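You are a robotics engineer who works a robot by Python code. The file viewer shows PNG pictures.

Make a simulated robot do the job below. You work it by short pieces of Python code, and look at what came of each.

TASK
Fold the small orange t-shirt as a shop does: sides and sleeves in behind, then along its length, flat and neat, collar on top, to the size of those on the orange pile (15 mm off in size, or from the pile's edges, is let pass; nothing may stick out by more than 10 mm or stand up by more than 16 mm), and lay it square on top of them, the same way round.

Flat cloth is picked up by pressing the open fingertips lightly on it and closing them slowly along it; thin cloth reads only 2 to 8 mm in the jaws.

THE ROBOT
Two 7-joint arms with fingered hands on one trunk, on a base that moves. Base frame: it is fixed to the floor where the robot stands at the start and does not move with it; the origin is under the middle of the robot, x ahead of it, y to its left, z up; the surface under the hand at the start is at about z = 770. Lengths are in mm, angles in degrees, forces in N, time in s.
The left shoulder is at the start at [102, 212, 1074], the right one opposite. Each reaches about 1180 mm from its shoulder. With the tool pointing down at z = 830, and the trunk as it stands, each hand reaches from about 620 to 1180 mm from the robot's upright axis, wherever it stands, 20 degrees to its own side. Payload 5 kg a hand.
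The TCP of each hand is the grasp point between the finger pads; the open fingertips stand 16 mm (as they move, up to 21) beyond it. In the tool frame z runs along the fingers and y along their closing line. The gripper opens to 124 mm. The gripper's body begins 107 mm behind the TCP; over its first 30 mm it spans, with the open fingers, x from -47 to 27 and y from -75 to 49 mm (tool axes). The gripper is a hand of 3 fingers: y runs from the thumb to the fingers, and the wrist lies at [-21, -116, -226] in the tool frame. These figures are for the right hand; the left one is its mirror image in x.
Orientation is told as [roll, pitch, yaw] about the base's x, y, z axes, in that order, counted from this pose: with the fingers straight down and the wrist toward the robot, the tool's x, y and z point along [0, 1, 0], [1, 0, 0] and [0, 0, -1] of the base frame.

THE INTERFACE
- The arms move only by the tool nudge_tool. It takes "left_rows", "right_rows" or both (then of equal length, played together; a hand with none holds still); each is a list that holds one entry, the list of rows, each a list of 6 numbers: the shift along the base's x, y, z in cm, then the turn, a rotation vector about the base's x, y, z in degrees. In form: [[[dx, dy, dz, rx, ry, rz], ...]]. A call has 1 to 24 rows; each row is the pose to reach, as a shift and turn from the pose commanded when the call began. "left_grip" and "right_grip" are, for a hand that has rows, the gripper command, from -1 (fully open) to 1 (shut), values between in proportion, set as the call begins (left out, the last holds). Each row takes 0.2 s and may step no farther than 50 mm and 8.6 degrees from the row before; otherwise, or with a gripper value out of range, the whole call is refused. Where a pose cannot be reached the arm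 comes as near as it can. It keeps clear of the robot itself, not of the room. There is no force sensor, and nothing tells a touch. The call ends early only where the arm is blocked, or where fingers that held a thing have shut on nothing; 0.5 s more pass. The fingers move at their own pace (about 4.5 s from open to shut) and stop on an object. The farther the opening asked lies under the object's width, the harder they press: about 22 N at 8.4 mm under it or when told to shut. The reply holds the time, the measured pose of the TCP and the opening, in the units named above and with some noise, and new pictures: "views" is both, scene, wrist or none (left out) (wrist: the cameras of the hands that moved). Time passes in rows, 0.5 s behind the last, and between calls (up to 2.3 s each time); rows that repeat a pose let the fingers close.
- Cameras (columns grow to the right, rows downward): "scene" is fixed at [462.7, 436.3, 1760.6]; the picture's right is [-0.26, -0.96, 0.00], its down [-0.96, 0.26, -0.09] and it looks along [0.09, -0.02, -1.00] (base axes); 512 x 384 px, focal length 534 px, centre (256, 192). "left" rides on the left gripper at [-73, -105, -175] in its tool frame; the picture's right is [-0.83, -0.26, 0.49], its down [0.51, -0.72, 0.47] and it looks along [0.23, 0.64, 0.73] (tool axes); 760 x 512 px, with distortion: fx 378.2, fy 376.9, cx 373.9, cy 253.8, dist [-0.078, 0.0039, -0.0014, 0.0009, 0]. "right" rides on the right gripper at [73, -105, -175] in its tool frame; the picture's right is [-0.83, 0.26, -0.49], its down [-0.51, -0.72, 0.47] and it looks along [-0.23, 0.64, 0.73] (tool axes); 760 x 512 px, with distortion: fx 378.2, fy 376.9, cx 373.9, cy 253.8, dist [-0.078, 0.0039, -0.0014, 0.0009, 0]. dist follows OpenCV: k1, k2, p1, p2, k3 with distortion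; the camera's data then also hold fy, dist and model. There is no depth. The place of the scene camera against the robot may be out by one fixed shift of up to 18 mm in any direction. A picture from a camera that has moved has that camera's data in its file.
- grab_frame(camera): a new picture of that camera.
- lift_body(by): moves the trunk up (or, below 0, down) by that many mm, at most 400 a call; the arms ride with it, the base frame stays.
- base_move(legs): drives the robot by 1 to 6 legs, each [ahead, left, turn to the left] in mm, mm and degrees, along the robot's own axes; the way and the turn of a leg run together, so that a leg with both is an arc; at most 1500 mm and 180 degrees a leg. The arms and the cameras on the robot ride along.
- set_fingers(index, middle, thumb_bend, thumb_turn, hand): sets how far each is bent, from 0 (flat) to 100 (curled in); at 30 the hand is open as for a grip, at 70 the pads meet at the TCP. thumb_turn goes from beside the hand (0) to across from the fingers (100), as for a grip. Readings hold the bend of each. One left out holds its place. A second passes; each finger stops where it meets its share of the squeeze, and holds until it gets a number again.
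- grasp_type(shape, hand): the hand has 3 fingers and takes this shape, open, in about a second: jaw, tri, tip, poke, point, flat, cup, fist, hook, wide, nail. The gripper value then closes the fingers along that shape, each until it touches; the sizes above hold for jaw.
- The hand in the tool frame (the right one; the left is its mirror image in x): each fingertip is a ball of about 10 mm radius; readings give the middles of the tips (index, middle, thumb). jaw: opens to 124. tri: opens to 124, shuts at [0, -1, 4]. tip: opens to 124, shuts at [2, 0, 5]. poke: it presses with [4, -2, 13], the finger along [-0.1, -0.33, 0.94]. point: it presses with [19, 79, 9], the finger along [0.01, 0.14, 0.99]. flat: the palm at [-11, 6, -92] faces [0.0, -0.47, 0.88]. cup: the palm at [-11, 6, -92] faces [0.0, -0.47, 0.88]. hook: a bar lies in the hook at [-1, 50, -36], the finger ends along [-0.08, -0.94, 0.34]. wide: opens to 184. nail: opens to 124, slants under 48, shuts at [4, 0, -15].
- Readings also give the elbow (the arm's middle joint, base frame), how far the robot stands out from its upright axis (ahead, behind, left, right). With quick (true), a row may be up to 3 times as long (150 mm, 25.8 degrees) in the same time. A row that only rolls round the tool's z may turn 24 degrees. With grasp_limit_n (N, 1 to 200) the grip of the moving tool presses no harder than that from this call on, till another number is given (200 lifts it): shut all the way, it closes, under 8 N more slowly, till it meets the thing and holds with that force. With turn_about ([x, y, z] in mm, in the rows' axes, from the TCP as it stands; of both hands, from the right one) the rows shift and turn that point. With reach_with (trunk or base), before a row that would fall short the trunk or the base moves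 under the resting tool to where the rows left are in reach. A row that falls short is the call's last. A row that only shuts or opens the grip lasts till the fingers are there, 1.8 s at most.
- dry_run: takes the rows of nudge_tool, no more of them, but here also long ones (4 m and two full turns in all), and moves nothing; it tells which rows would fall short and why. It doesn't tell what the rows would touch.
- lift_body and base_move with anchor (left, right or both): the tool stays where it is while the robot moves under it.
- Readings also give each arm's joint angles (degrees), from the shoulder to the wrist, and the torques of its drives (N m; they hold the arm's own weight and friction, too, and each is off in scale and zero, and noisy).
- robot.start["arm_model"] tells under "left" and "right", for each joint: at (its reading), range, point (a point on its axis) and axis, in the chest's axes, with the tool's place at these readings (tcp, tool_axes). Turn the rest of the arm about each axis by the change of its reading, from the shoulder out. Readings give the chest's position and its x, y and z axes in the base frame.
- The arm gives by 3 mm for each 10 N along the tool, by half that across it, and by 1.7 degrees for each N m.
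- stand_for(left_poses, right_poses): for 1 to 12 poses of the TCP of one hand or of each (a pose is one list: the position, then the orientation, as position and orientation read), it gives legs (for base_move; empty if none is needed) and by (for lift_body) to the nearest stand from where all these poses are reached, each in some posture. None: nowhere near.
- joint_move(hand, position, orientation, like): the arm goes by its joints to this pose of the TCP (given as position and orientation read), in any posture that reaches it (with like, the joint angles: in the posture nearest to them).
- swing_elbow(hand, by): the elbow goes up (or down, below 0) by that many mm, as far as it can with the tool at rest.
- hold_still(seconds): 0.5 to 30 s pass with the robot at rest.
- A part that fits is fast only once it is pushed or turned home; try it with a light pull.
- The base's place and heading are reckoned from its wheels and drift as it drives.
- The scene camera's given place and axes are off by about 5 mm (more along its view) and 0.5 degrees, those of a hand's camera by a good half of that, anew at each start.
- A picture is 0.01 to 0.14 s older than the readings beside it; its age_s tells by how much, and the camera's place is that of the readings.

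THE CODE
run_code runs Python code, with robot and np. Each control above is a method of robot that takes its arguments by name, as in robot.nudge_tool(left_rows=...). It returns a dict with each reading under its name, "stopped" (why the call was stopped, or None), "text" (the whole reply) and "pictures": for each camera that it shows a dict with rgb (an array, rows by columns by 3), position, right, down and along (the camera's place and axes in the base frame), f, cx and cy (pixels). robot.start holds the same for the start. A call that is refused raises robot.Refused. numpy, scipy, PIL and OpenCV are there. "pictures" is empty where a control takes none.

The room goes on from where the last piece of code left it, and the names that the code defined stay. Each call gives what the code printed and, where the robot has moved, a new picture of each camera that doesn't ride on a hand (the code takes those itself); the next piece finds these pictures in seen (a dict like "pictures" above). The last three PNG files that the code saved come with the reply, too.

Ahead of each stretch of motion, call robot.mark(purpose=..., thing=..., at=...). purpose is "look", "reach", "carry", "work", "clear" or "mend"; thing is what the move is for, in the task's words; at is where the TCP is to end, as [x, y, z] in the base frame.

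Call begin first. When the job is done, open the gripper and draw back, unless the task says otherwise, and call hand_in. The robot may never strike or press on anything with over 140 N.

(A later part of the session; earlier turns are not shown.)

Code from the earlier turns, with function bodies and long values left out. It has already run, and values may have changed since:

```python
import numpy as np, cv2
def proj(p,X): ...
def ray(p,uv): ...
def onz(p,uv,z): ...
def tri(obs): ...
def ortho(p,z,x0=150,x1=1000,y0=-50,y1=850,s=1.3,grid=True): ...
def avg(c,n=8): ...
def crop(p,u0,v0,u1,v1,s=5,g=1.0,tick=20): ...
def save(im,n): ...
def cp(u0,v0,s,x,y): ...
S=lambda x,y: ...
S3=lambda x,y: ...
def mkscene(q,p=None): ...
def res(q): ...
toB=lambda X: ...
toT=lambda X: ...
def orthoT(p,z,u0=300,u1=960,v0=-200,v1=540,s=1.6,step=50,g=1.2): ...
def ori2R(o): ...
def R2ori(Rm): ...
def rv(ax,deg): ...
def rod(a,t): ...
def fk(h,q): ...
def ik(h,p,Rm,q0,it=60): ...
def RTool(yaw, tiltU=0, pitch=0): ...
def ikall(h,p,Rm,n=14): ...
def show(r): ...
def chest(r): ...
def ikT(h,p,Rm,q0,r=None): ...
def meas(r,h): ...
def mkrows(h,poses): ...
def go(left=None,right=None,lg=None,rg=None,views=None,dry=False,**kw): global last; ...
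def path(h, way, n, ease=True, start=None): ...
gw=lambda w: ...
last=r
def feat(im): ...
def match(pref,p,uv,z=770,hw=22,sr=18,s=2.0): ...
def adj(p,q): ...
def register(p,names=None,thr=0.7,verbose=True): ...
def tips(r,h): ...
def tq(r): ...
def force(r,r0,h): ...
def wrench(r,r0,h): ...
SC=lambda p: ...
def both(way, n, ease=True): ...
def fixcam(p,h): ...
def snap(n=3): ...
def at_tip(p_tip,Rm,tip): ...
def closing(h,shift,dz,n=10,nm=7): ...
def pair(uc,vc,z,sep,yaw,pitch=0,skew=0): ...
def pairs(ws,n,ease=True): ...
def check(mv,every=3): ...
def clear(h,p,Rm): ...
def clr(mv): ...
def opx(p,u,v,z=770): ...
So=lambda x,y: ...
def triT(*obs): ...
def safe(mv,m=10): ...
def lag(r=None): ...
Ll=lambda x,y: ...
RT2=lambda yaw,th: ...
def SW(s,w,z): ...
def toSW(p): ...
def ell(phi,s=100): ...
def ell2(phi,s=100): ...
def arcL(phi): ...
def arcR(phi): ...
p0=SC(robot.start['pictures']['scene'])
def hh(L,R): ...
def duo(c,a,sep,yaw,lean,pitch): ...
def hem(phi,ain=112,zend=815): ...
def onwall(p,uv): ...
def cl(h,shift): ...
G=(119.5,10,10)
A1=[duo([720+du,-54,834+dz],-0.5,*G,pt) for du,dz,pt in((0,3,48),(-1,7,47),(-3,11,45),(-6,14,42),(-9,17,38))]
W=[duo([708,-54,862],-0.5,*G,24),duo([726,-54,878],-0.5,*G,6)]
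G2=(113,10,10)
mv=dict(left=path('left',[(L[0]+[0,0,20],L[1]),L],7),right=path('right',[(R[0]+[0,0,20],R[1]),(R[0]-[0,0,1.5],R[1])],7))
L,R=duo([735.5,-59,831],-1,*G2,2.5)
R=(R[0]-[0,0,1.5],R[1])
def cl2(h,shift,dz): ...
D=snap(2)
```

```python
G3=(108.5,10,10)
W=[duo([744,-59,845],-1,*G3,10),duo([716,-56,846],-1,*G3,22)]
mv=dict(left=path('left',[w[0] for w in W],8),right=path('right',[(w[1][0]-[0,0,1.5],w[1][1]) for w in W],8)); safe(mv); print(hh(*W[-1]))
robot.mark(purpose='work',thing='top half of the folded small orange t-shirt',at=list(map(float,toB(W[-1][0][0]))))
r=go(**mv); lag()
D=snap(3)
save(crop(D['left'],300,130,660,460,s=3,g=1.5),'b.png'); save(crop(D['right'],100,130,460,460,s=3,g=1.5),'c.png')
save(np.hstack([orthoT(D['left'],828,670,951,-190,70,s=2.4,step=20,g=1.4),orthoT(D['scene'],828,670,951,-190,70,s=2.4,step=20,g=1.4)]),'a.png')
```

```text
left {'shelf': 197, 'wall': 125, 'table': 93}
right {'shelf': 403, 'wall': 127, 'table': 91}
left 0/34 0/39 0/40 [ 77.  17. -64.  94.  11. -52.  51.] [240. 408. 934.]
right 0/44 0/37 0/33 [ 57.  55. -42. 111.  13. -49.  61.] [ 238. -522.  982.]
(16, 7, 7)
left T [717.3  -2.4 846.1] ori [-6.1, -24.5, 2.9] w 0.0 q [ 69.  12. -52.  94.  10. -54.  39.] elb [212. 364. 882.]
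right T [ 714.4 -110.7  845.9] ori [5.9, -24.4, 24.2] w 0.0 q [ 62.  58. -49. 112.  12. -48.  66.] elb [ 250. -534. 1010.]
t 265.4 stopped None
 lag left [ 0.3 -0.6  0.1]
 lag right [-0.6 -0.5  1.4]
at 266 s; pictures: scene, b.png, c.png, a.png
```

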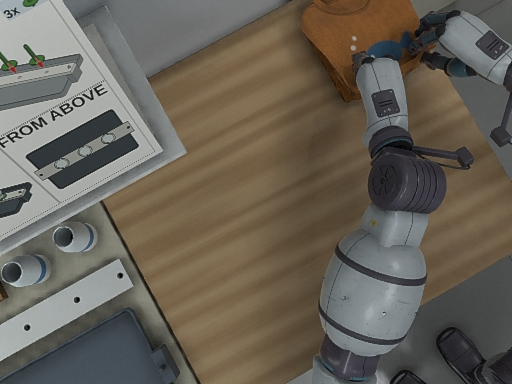

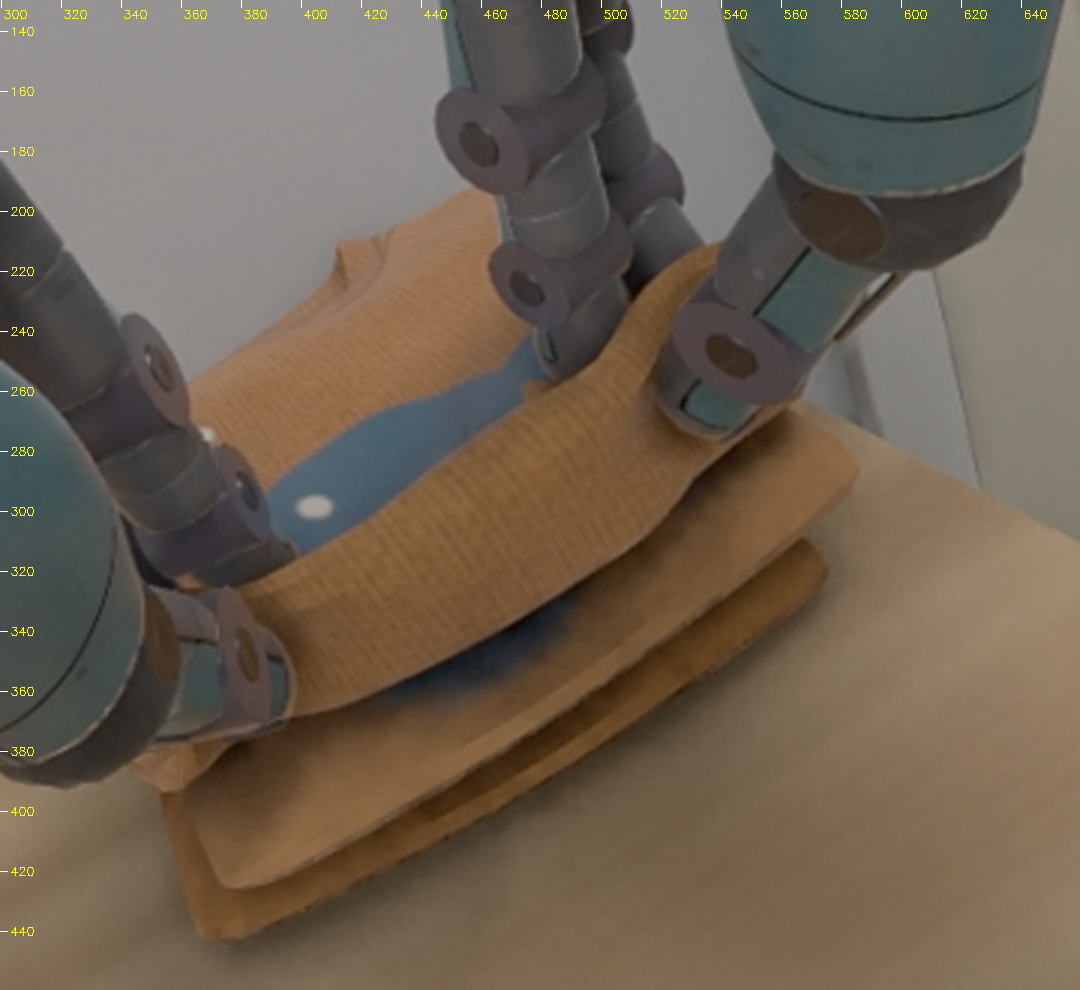

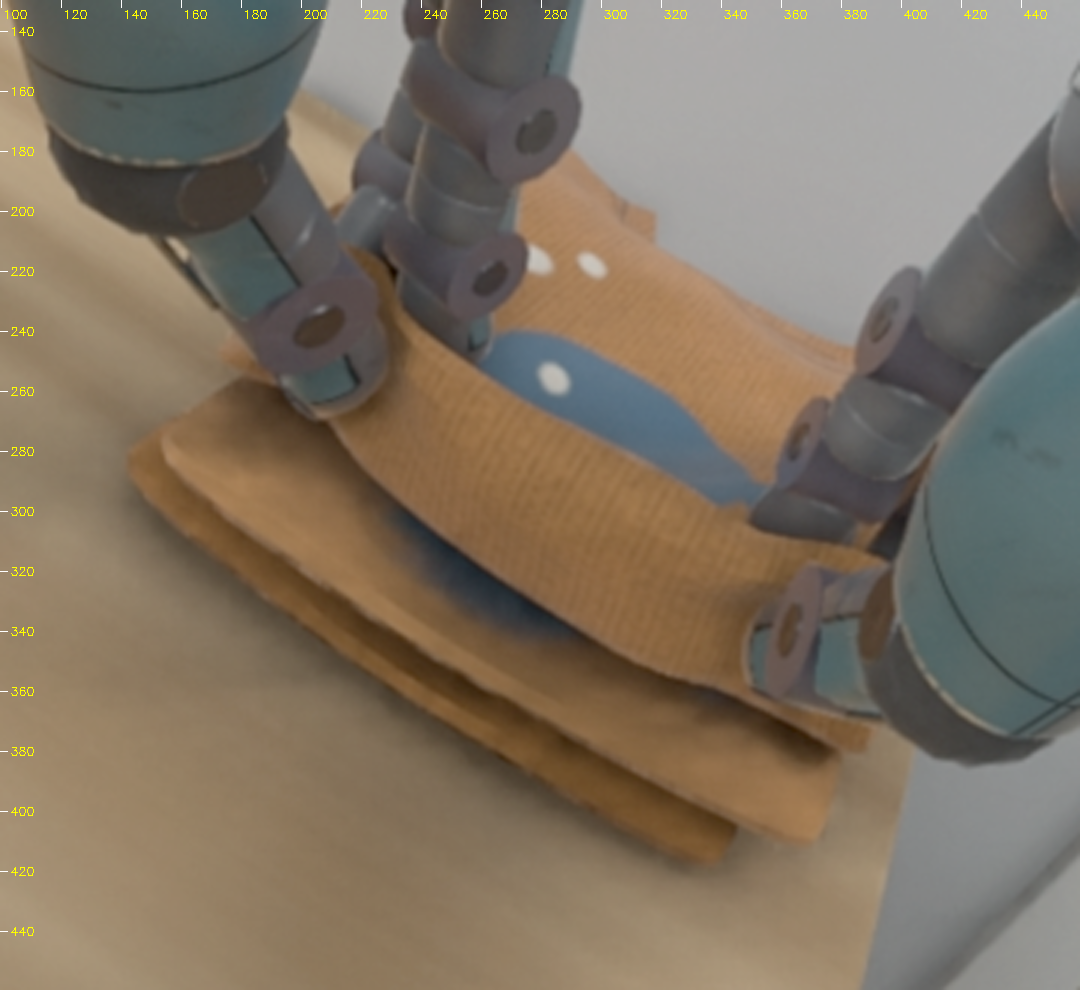

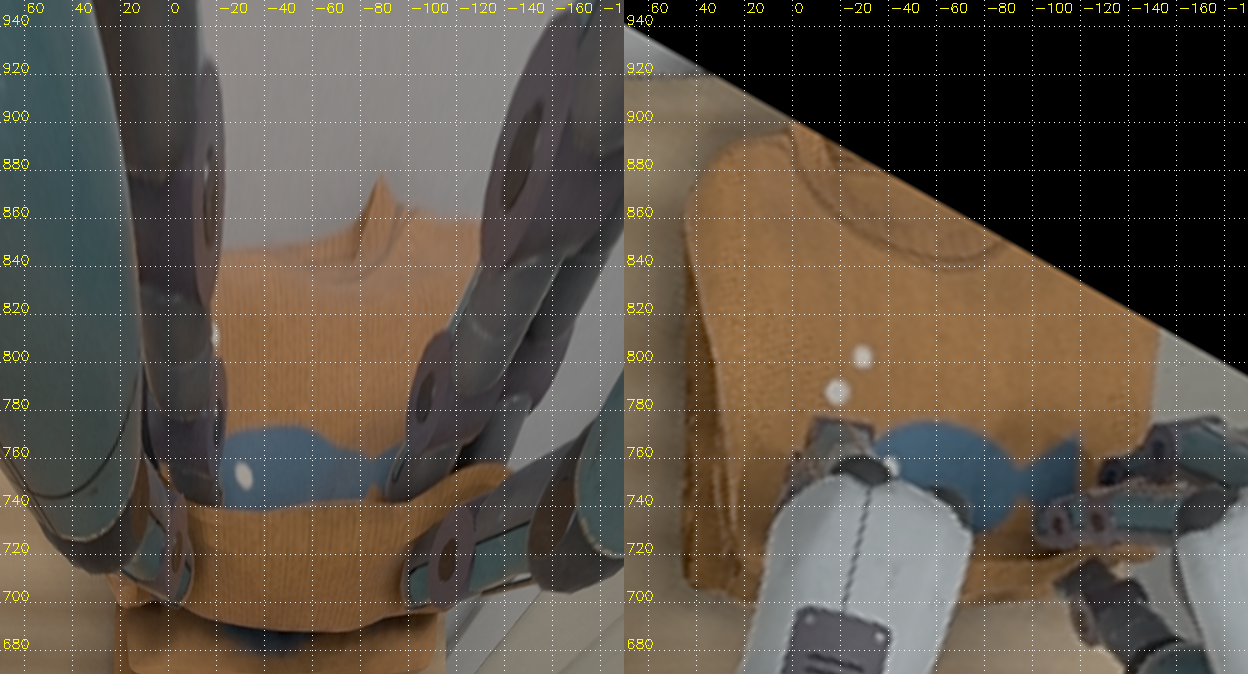

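```python
W=[duo([709,-56,841],-1,*G3,34),duo([704,-56,834],-1,*G3,46)]
mv=dict(left=path('left',[w[0] for w in W],6),right=path('right',[(w[1][0]-[0,0,1.5],w[1][1]) for w in W],6)); safe(mv)
r=go(**mv); lag()
D=snap(3)
save(crop(D['left'],300,130,660,480,s=3,g=1.5),'b.png'); save(crop(D['right'],100,130,460,480,s=3,g=1.5),'c.png')
save(np.hstack([orthoT(p0,803,670,951,-190,70,s=2.4,step=20,g=1.4),orthoT(D['scene'],826,670,951,-190,70,s=2.4,step=20,g=1.4)]),'a.png')
```

```text
left {'shelf': 247, 'wall': 179, 'table': 51}
right {'shelf': 428, 'wall': 181, 'table': 50}
left 0/38 0/39 0/39 [ 61.  16. -57.  96. -28. -34.  62.] [152. 382. 845.]
right 0/32 0/32 0/32 [ 33.  39. -21. 112. -26. -32.  64.] [ 125. -462.  855.]
left T [704.9  -1.9 834.8] ori [0.3, -47.9, -0.7] w 0.0 q [ 54.  11. -47.  96. -22. -30.  47.] elb [120. 334. 812.]
right T [ 701.9 -110.8  834. ] ori [-0.4, -47.9, 28.1] w 0.0 q [ 43.  52. -38. 112. -34. -39.  85.] elb [ 178. -520.  933.]
t 267.2 stopped None
 lag left [-0.1 -0.2  0.8]
 lag right [-1.1 -0.5  1.5]
at 267 s; pictures: scene, b.png, c.png, a.png
```

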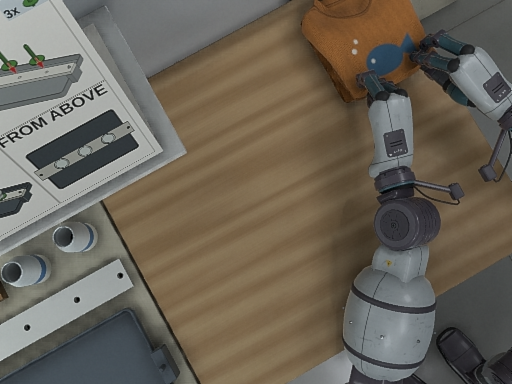

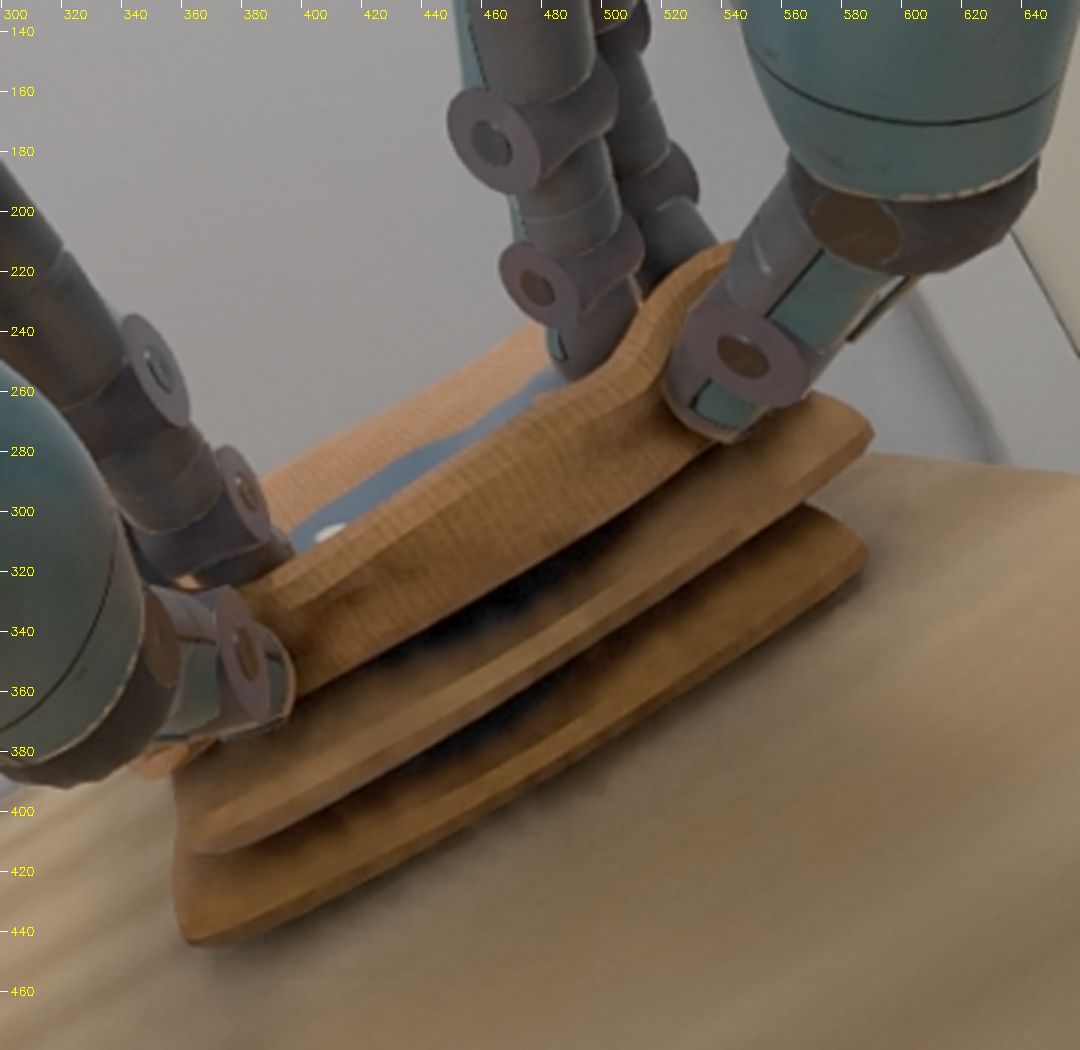

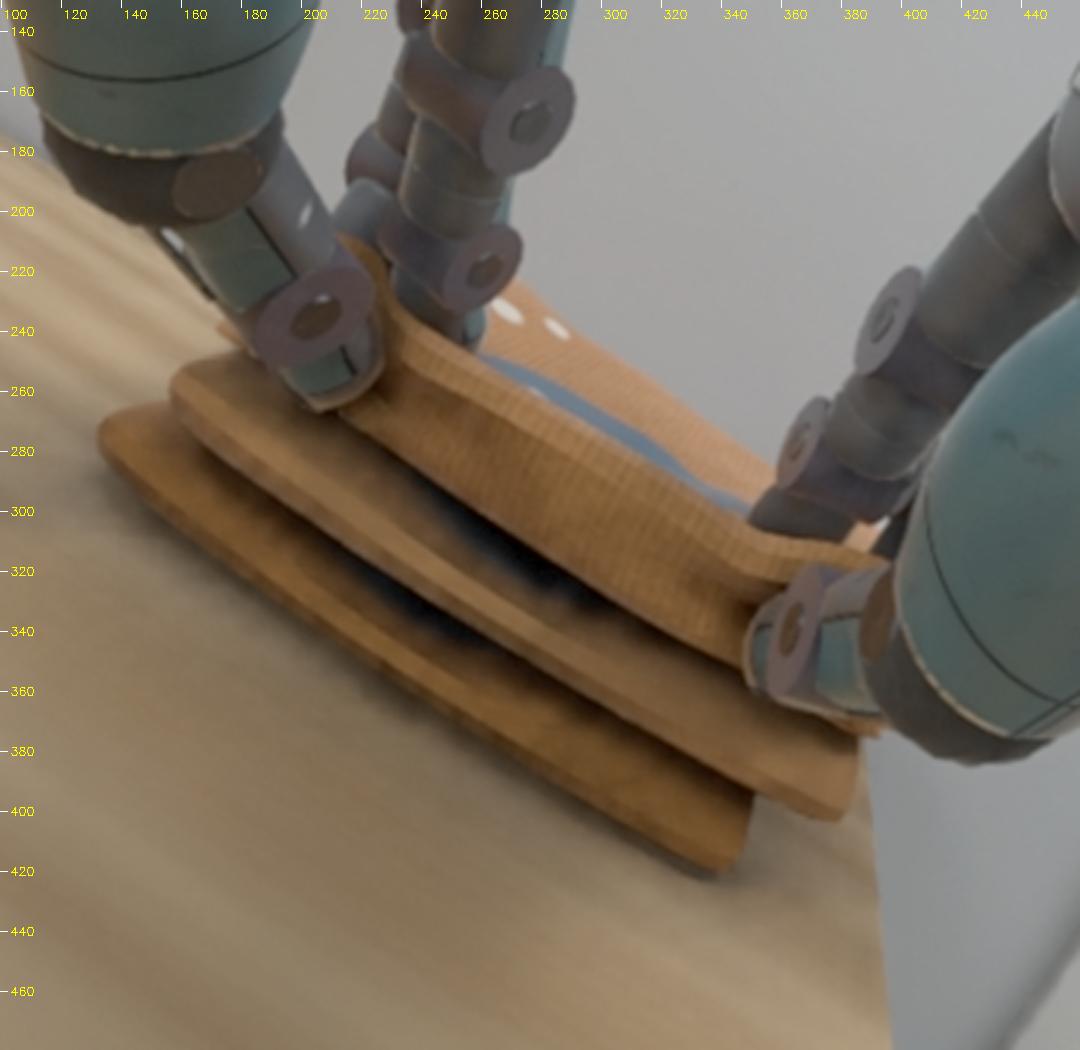

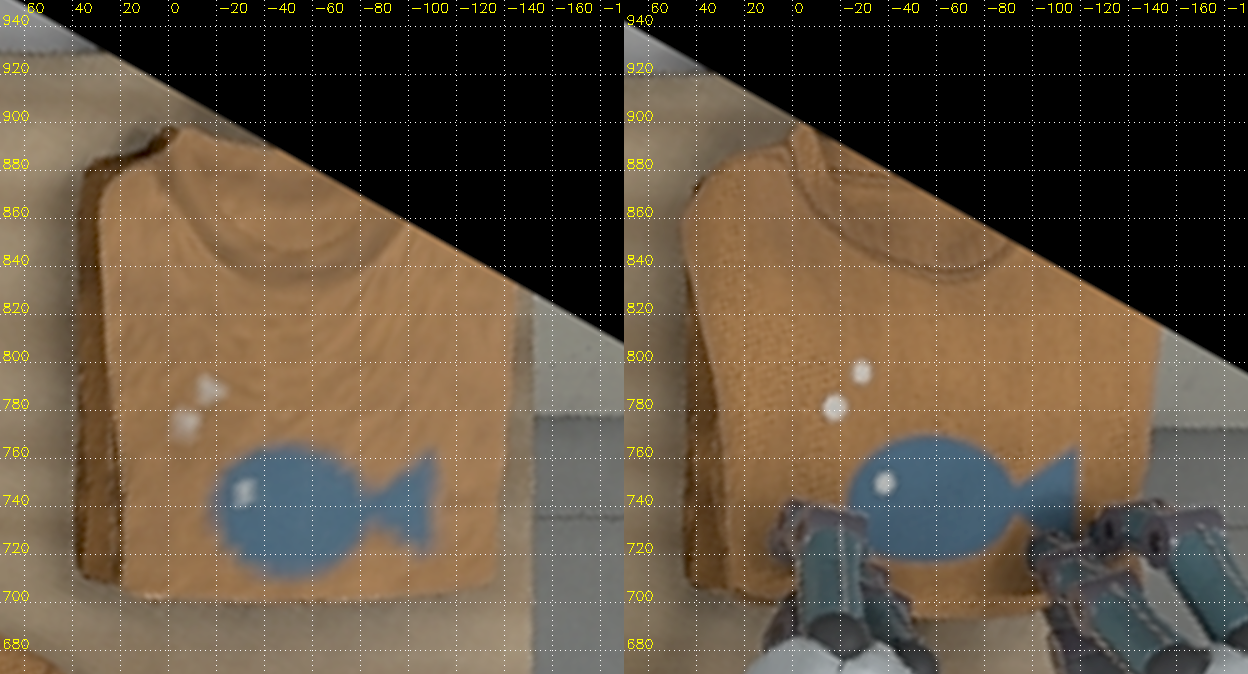

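```python
A1=[duo([704+du,-56,834+dz],-1,*G3,pt) for du,dz,pt in((0,1,46),(-1,3,45),(-3,7,43),(-6,13,41))]
Lw=[duo([696,-56,872],-1,125,10,11,32)[0],(np.array([760,40,892.]),duo([0,0,0],0,0,5,15,18)[0][1]),(np.array([825,68,885.]),duo([0,0,0],0,0,0,18,10)[0][1])]
Rw=[duo([696,-56,872],-1,125,10,11,32)[1],(np.array([760,-155,892.]),duo([0,0,0],0,0,5,15,18)[1][1]),(np.array([822,-185,885.]),duo([0,0,0],0,0,0,18,10)[1][1])]
mv=dict(left=[a[0] for a in A1]+path('left',Lw,13,start=A1[-1][0]),right=[(a[1][0]-[0,0,1.5],a[1][1]) for a in A1]+path('right',Rw,13,start=A1[-1][1])); safe(mv); print([hh(a,b)[0] for a,b in zip(mv['left'],mv['right'])])
robot.mark(purpose='mend',thing='shoulders of the folded small orange t-shirt',at=list(map(float,toB(Lw[-1][0]))))
r=go(**mv,lg=gw(28),rg=gw(28)); lag()
D=snap(4)
save(D['left']['rgb'],'b.png'); save(D['right']['rgb'],'c.png')
save(np.hstack([orthoT(D['left'],822,670,951,-190,70,s=2.4,step=20,g=1.4),orthoT(D['right'],822,670,951,-190,70,s=2.4,step=20,g=1.4)]),'a.png')
```

```text
left {'shelf': 106, 'wall': 57, 'table': 52}
right {'shelf': 428, 'wall': 60, 'table': 51}
left 0/36 0/41 0/42 0/41 0/38 [ 90.  15. -64.  73.  39. -50.  49.] [ 305.  403. 1025.]
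right 0/32 0/28 0/29 0/42 0/53 [ 70.  54. -41.  91.  46. -49.  47.] [ 293. -507. 1024.]
[16, 16, 16, 16, 22, 29, 40, 51, 66, 84, 103, 119, 133, 146, 157, 166, 173]
left T [824.8  67.6 885.2] ori [-18.0, -11.0, 14.6] w 28.6 q [ 81.   8. -46.  73.  31. -58.  36.] elb [287. 350. 960.]
right T [ 821.4 -184.8  885.9] ori [18.2, -11.4, 14.3] w 29.1 q [ 76.  57. -50.  92.  47. -46.  51.] elb [ 298. -521. 1056.]
t 271.4 stopped None
 lag left [-0.2 -0.4  0.2]
 lag right [-0.6  0.2  0.9]
at 271 s; pictures: scene, b.png, c.png, a.png
```

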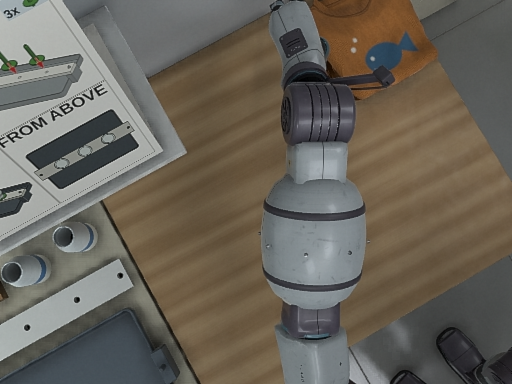

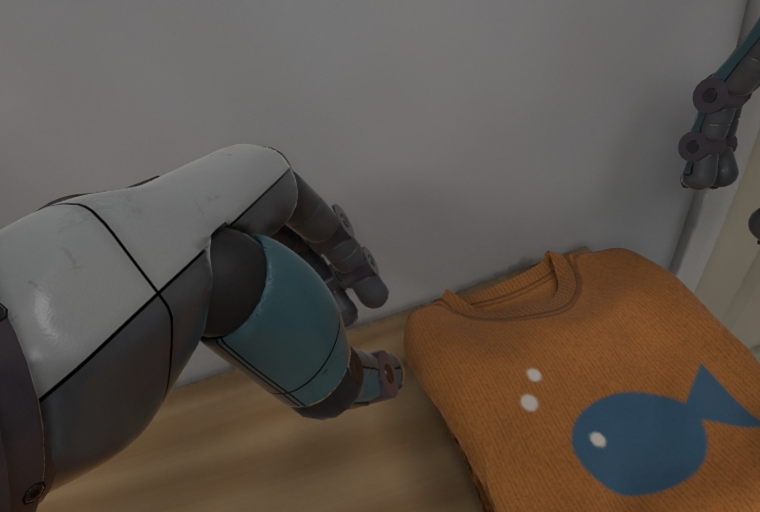

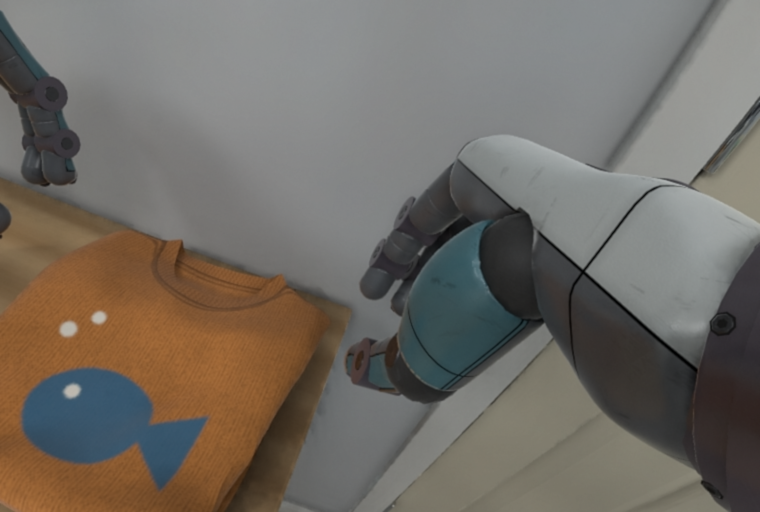

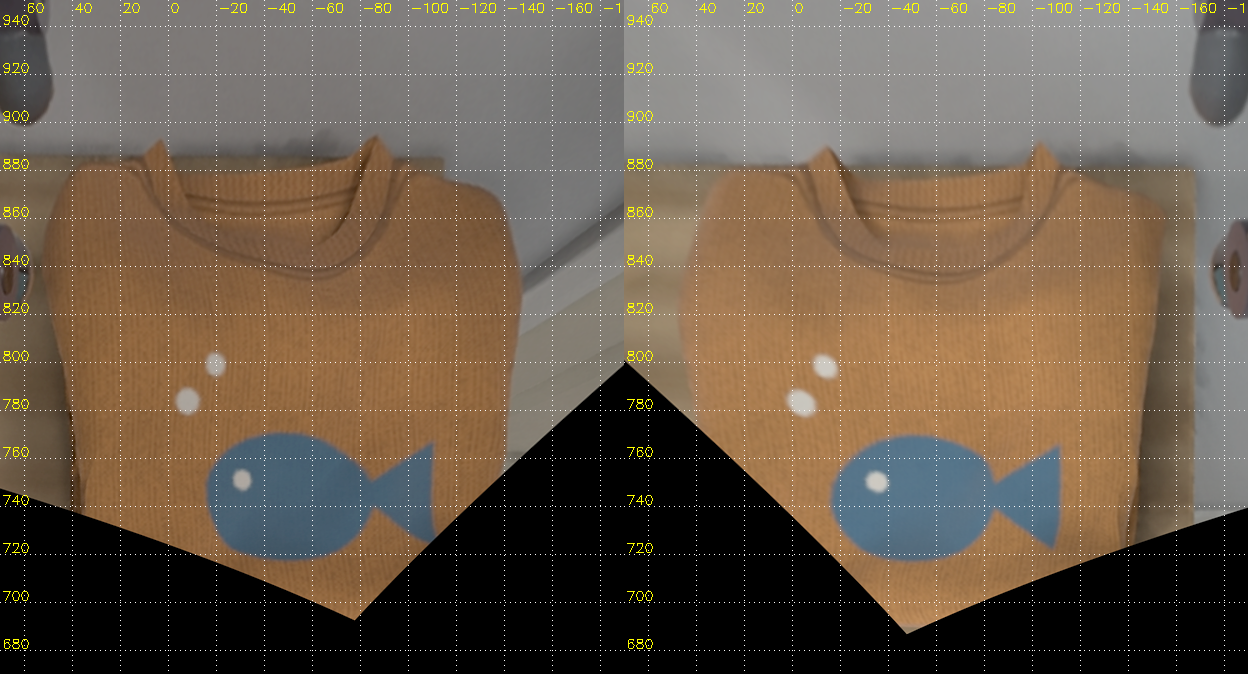

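```python
def tips(h,p,Rm): return [(np.array(p)+Rm@np.array(t)).round(1) for t in last[h+'_fingertips']]
RLp,RRp=[x[1] for x in duo([0,0,0],0,0,-3,12,3)]
for h,p,Rm in(('left',[832,70,824],RLp),('right',[830,-172,823],RRp)):
    print(h,tips(h,p,Rm),{k:round(v) for k,v in clear(h,np.array(p,float),Rm).items()})
print([onwall(D['right'],uv).round(0) for uv in [(610,160),(720,5),(356,505),(530,320),(348,308)]])
save(orthoT(D['scene'],822,670,951,-190,70,s=3.5,step=20,g=1.4),'a.png')
```

```text
left [array([857.4,  62.7, 822.1]), array([854.4,  85.2, 817. ]), array([808.1,  67.8, 818.7])] {'shelf': 127, 'wall': 41, 'table': 90}
right [array([ 854.6, -164.6,  821.2]), array([ 853.9, -188.4,  816.9]), array([ 805.8, -168.4,  817.6])] {'shelf': 434, 'wall': 43, 'table': 89}
[array([ 941., -299.,  979.]), array([ 941., -303., 1080.]), array([ 941., -302.,  204.]), array([ 941., -326.,  822.]), array([ 941., -162.,  756.])]
at 271 s; pictures: a.png
```

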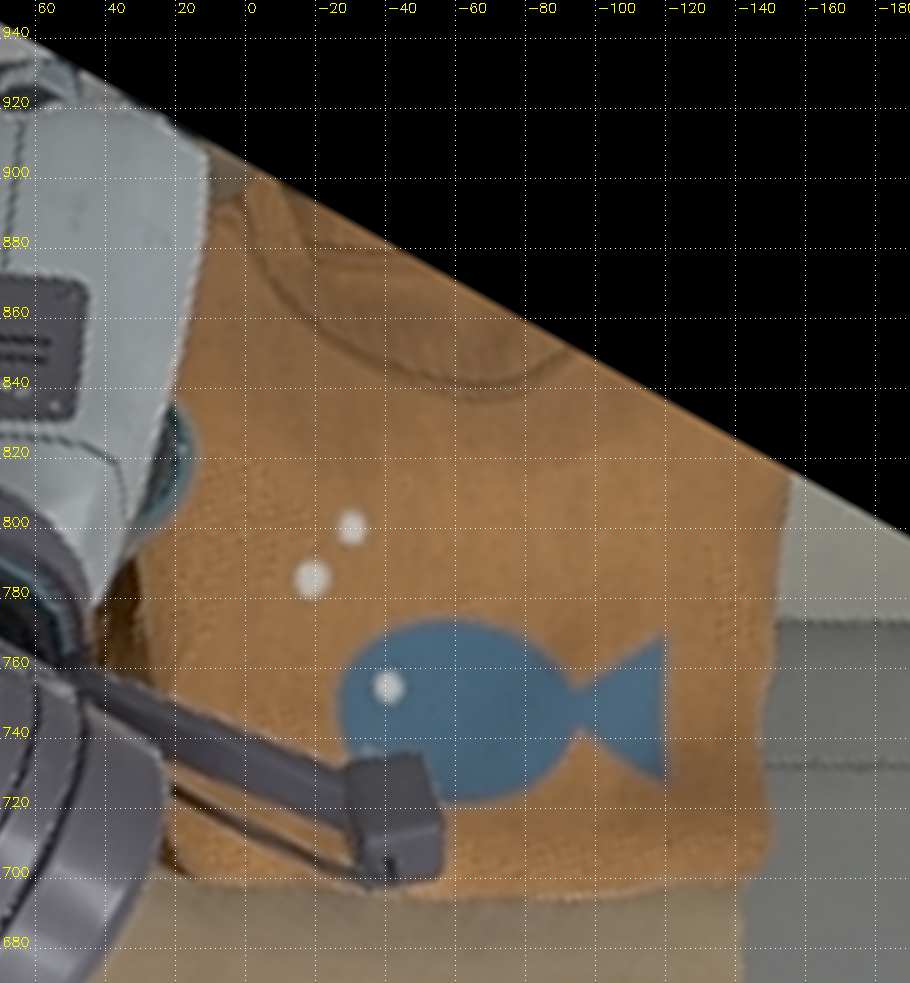

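```python
Lw=[(np.array([831,76,845.]),RLp),(np.array([832,72,823.]),RLp)]; Rw=[(np.array([829,-180,845.]),RRp),(np.array([830,-174,822.]),RRp)]
a=path('left',Lw,7); b=path('right',Rw,7)
a+=path('left',[(np.array([832,40,827.]),RLp)],8,start=a[-1]); b+=path('right',[(np.array([830,-142,826.]),RRp)],8,start=b[-1])
mv=dict(left=a,right=b); safe(mv)
robot.mark(purpose='work',thing='side folds of the folded small orange t-shirt',at=list(map(float,toB(a[-1][0]))))
r=go(**mv); lag()
D=snap(3)
save(D['left']['rgb'],'b.png'); save(D['right']['rgb'],'c.png')
```

```text
left {'shelf': 106, 'wall': 41, 'table': 89}
right {'shelf': 404, 'wall': 43, 'table': 88}
left 0/35 0/34 0/33 0/31 0/31 [ 93.   8. -70.  63.  39. -55.  51.] [ 332.  348. 1037.]
right 0/53 0/58 0/59 0/59 0/59 [ 80.  49. -55.  85.  42. -56.  54.] [ 339. -464. 1034.]
left T [832.   40.1 827.5] ori [-12.4, -3.7, 17.8] w 28.6 q [ 83.   2. -49.  63.  26. -62.  39.] elb [308. 301. 973.]
right T [ 829.4 -142.6  827. ] ori [12.1, -3.5, 11.2] w 28.9 q [ 79.  49. -54.  85.  42. -56.  54.] elb [ 339. -464. 1032.]
t 274.6 stopped None
 lag left [0.  0.1 0.5]
 lag right [-0.6 -0.6  1. ]
at 275 s; pictures: scene, b.png, c.png
```

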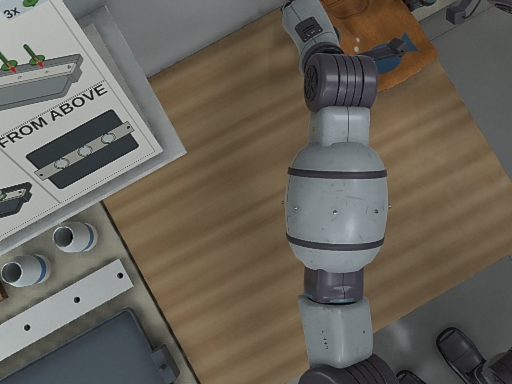

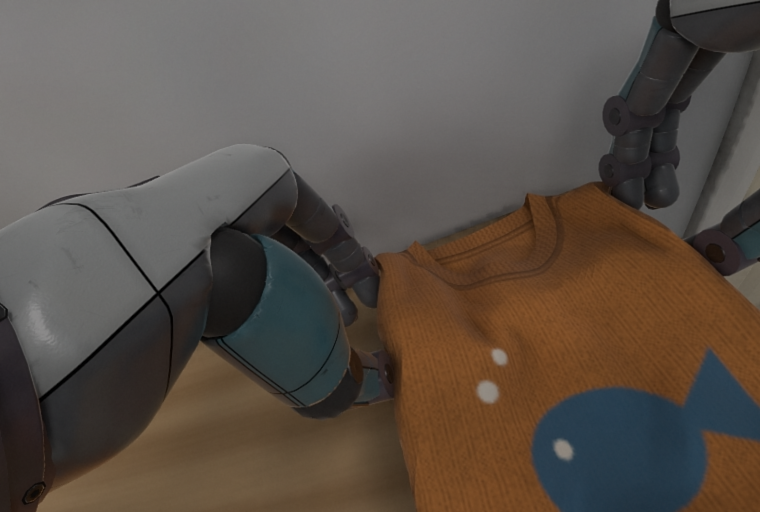

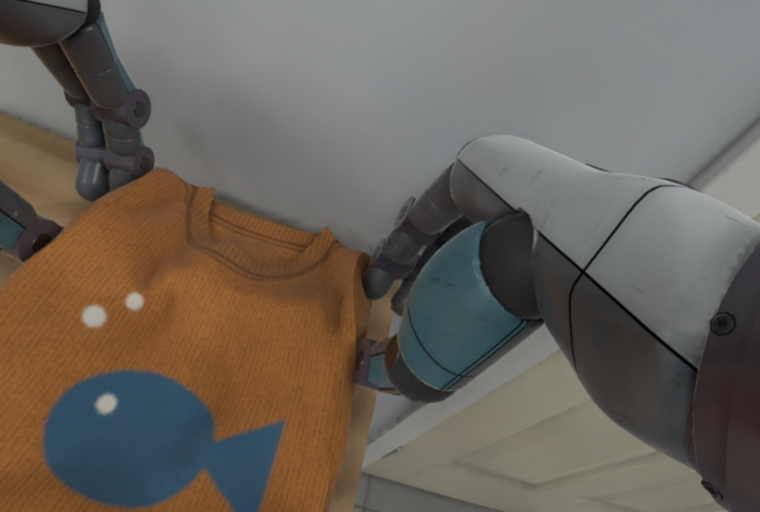

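```python
save(crop(D['left'],330,160,760,512,s=2.6,g=1.6),'b.png'); save(crop(D['right'],0,140,430,492,s=2.6,g=1.5),'c.png')
save(np.hstack([orthoT(D['left'],830,670,951,-190,70,s=2.4,step=20,g=1.4),orthoT(D['right'],830,670,951,-190,70,s=2.4,step=20,g=1.4)]),'a.png')
def tri2(uvl,uvr,off=(1,5,0)):
    # stereo with the left frame brought onto the right one
    pl=dict(D['left']); pl['position']=np.array(pl['position'])-toB(np.array(off,float))
    return triT((pl,uvl),(D['right'],uvr))
tri2((563,450),(107,404)); tri2((487,391),(93,315)); tri2((499,356),(135,300)); tri2((414,243),(213,190)); tri2((531,195),(328,228))
```

```text
[748.  -36.1 814.6] [[0.1, 0.2], [0.1, -0.2]]
[777.1 -14.6 830.8] [[0.3, 1.0], [0.6, -1.0]]
[791.  -26.  830.6] [[0.3, 0.9], [0.5, -0.8]]
[907.3  -7.7 798.1] [[0.5, 1.6], [0.7, -1.6]]
[902.7 -95.9 807.7] [[0.1, 0.5], [0.2, -0.5]]
at 275 s; pictures: b.png, c.png, a.png
```

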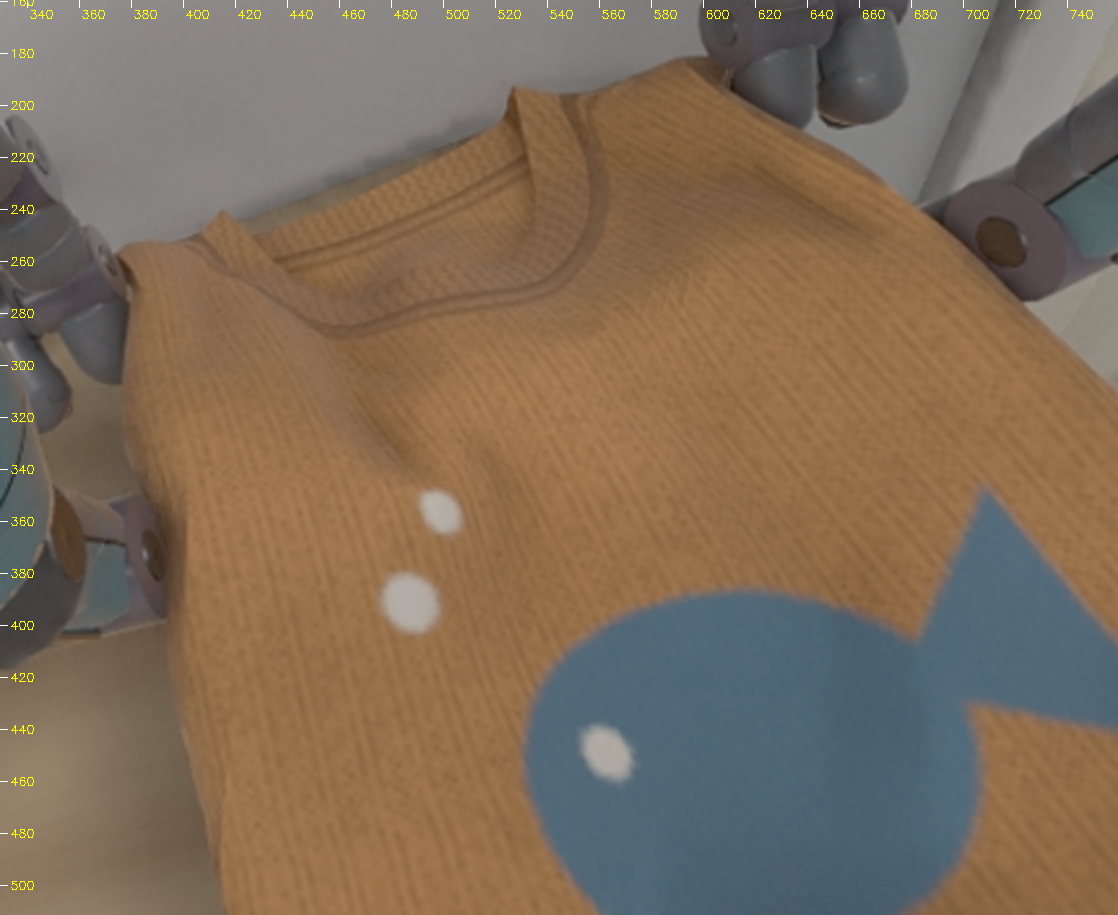

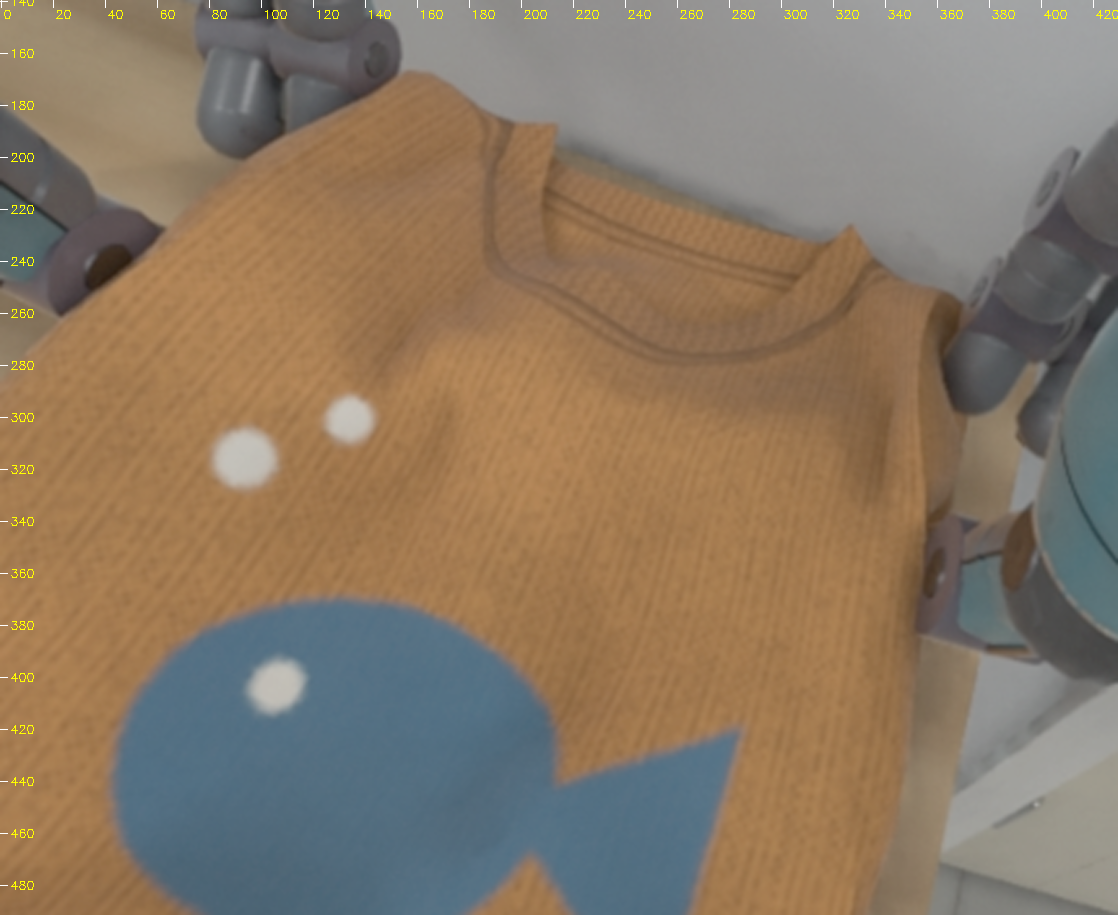

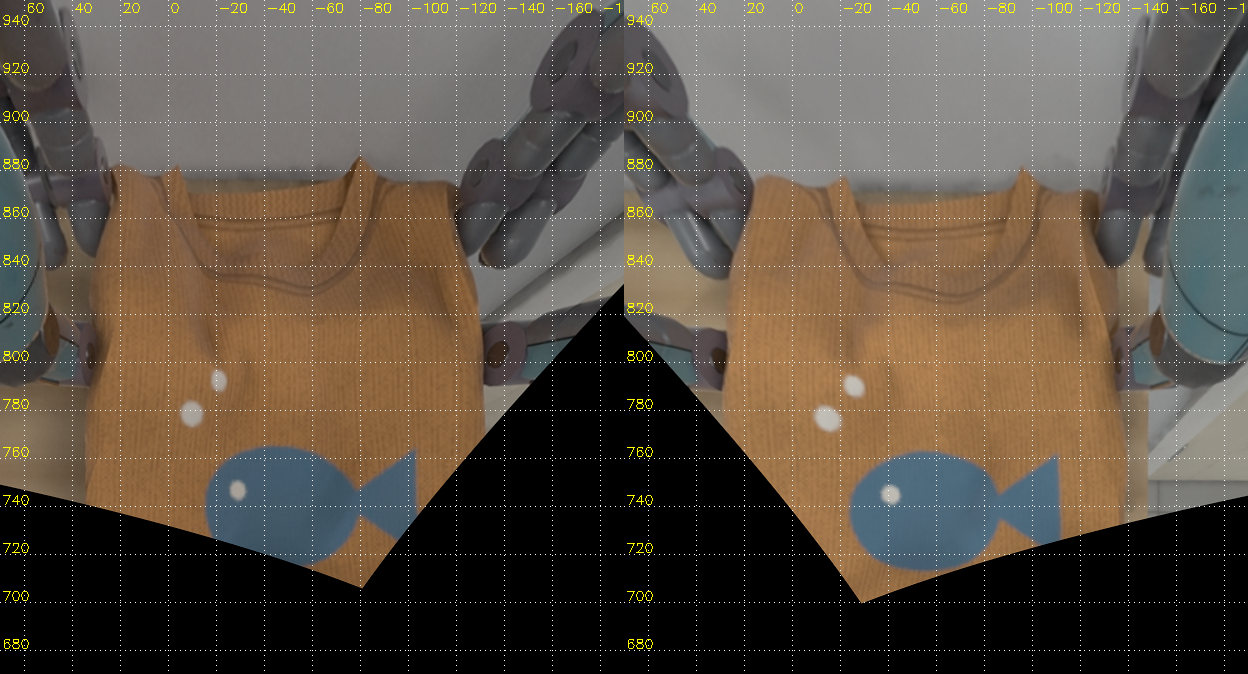

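```python
mv=dict(left=path('left',[(np.array([832,72,824.]),RLp)],6),right=path('right',[(np.array([830,-174,823.]),RRp)],6)); safe(mv)
robot.mark(purpose='clear',thing='side folds of the folded small orange t-shirt',at=list(map(float,toB(mv['left'][-1][0]))))
r=go(**mv); lag()
D=snap(3)
save(crop(D['left'],330,160,760,512,s=2.6,g=1.6),'b.png'); save(crop(D['right'],0,140,430,492,s=2.6,g=1.5),'c.png')
save(np.hstack([orthoT(D['left'],820,670,951,-190,70,s=2.4,step=20,g=1.4),orthoT(D['right'],820,670,951,-190,70,s=2.4,step=20,g=1.4)]),'a.png')
```

```text
left {'shelf': 125, 'wall': 41, 'table': 90}
right {'shelf': 408, 'wall': 43, 'table': 89}
left 0/30 0/33 0/33 [ 92.  10. -68.  64.  40. -55.  49.] [ 323.  367. 1032.]
right 0/59 0/59 0/59 [ 78.  51. -54.  85.  44. -54.  52.] [ 328. -480. 1038.]
left T [832.1  71.6 824.5] ori [-12.4, -3.7, 17.7] w 28.6 q [ 83.   4. -48.  64.  28. -61.  37.] elb [302. 320. 970.]
right T [ 829.7 -174.3  824.3] ori [12.2, -3.4, 11.2] w 28.9 q [ 78.  51. -53.  85.  44. -54.  51.] elb [ 327. -479. 1036.]
t 276.3 stopped None
 lag left [ 0.1 -0.4  0.5]
 lag right [-0.3 -0.3  1.3]
at 276 s; pictures: scene, b.png, c.png, a.png
```

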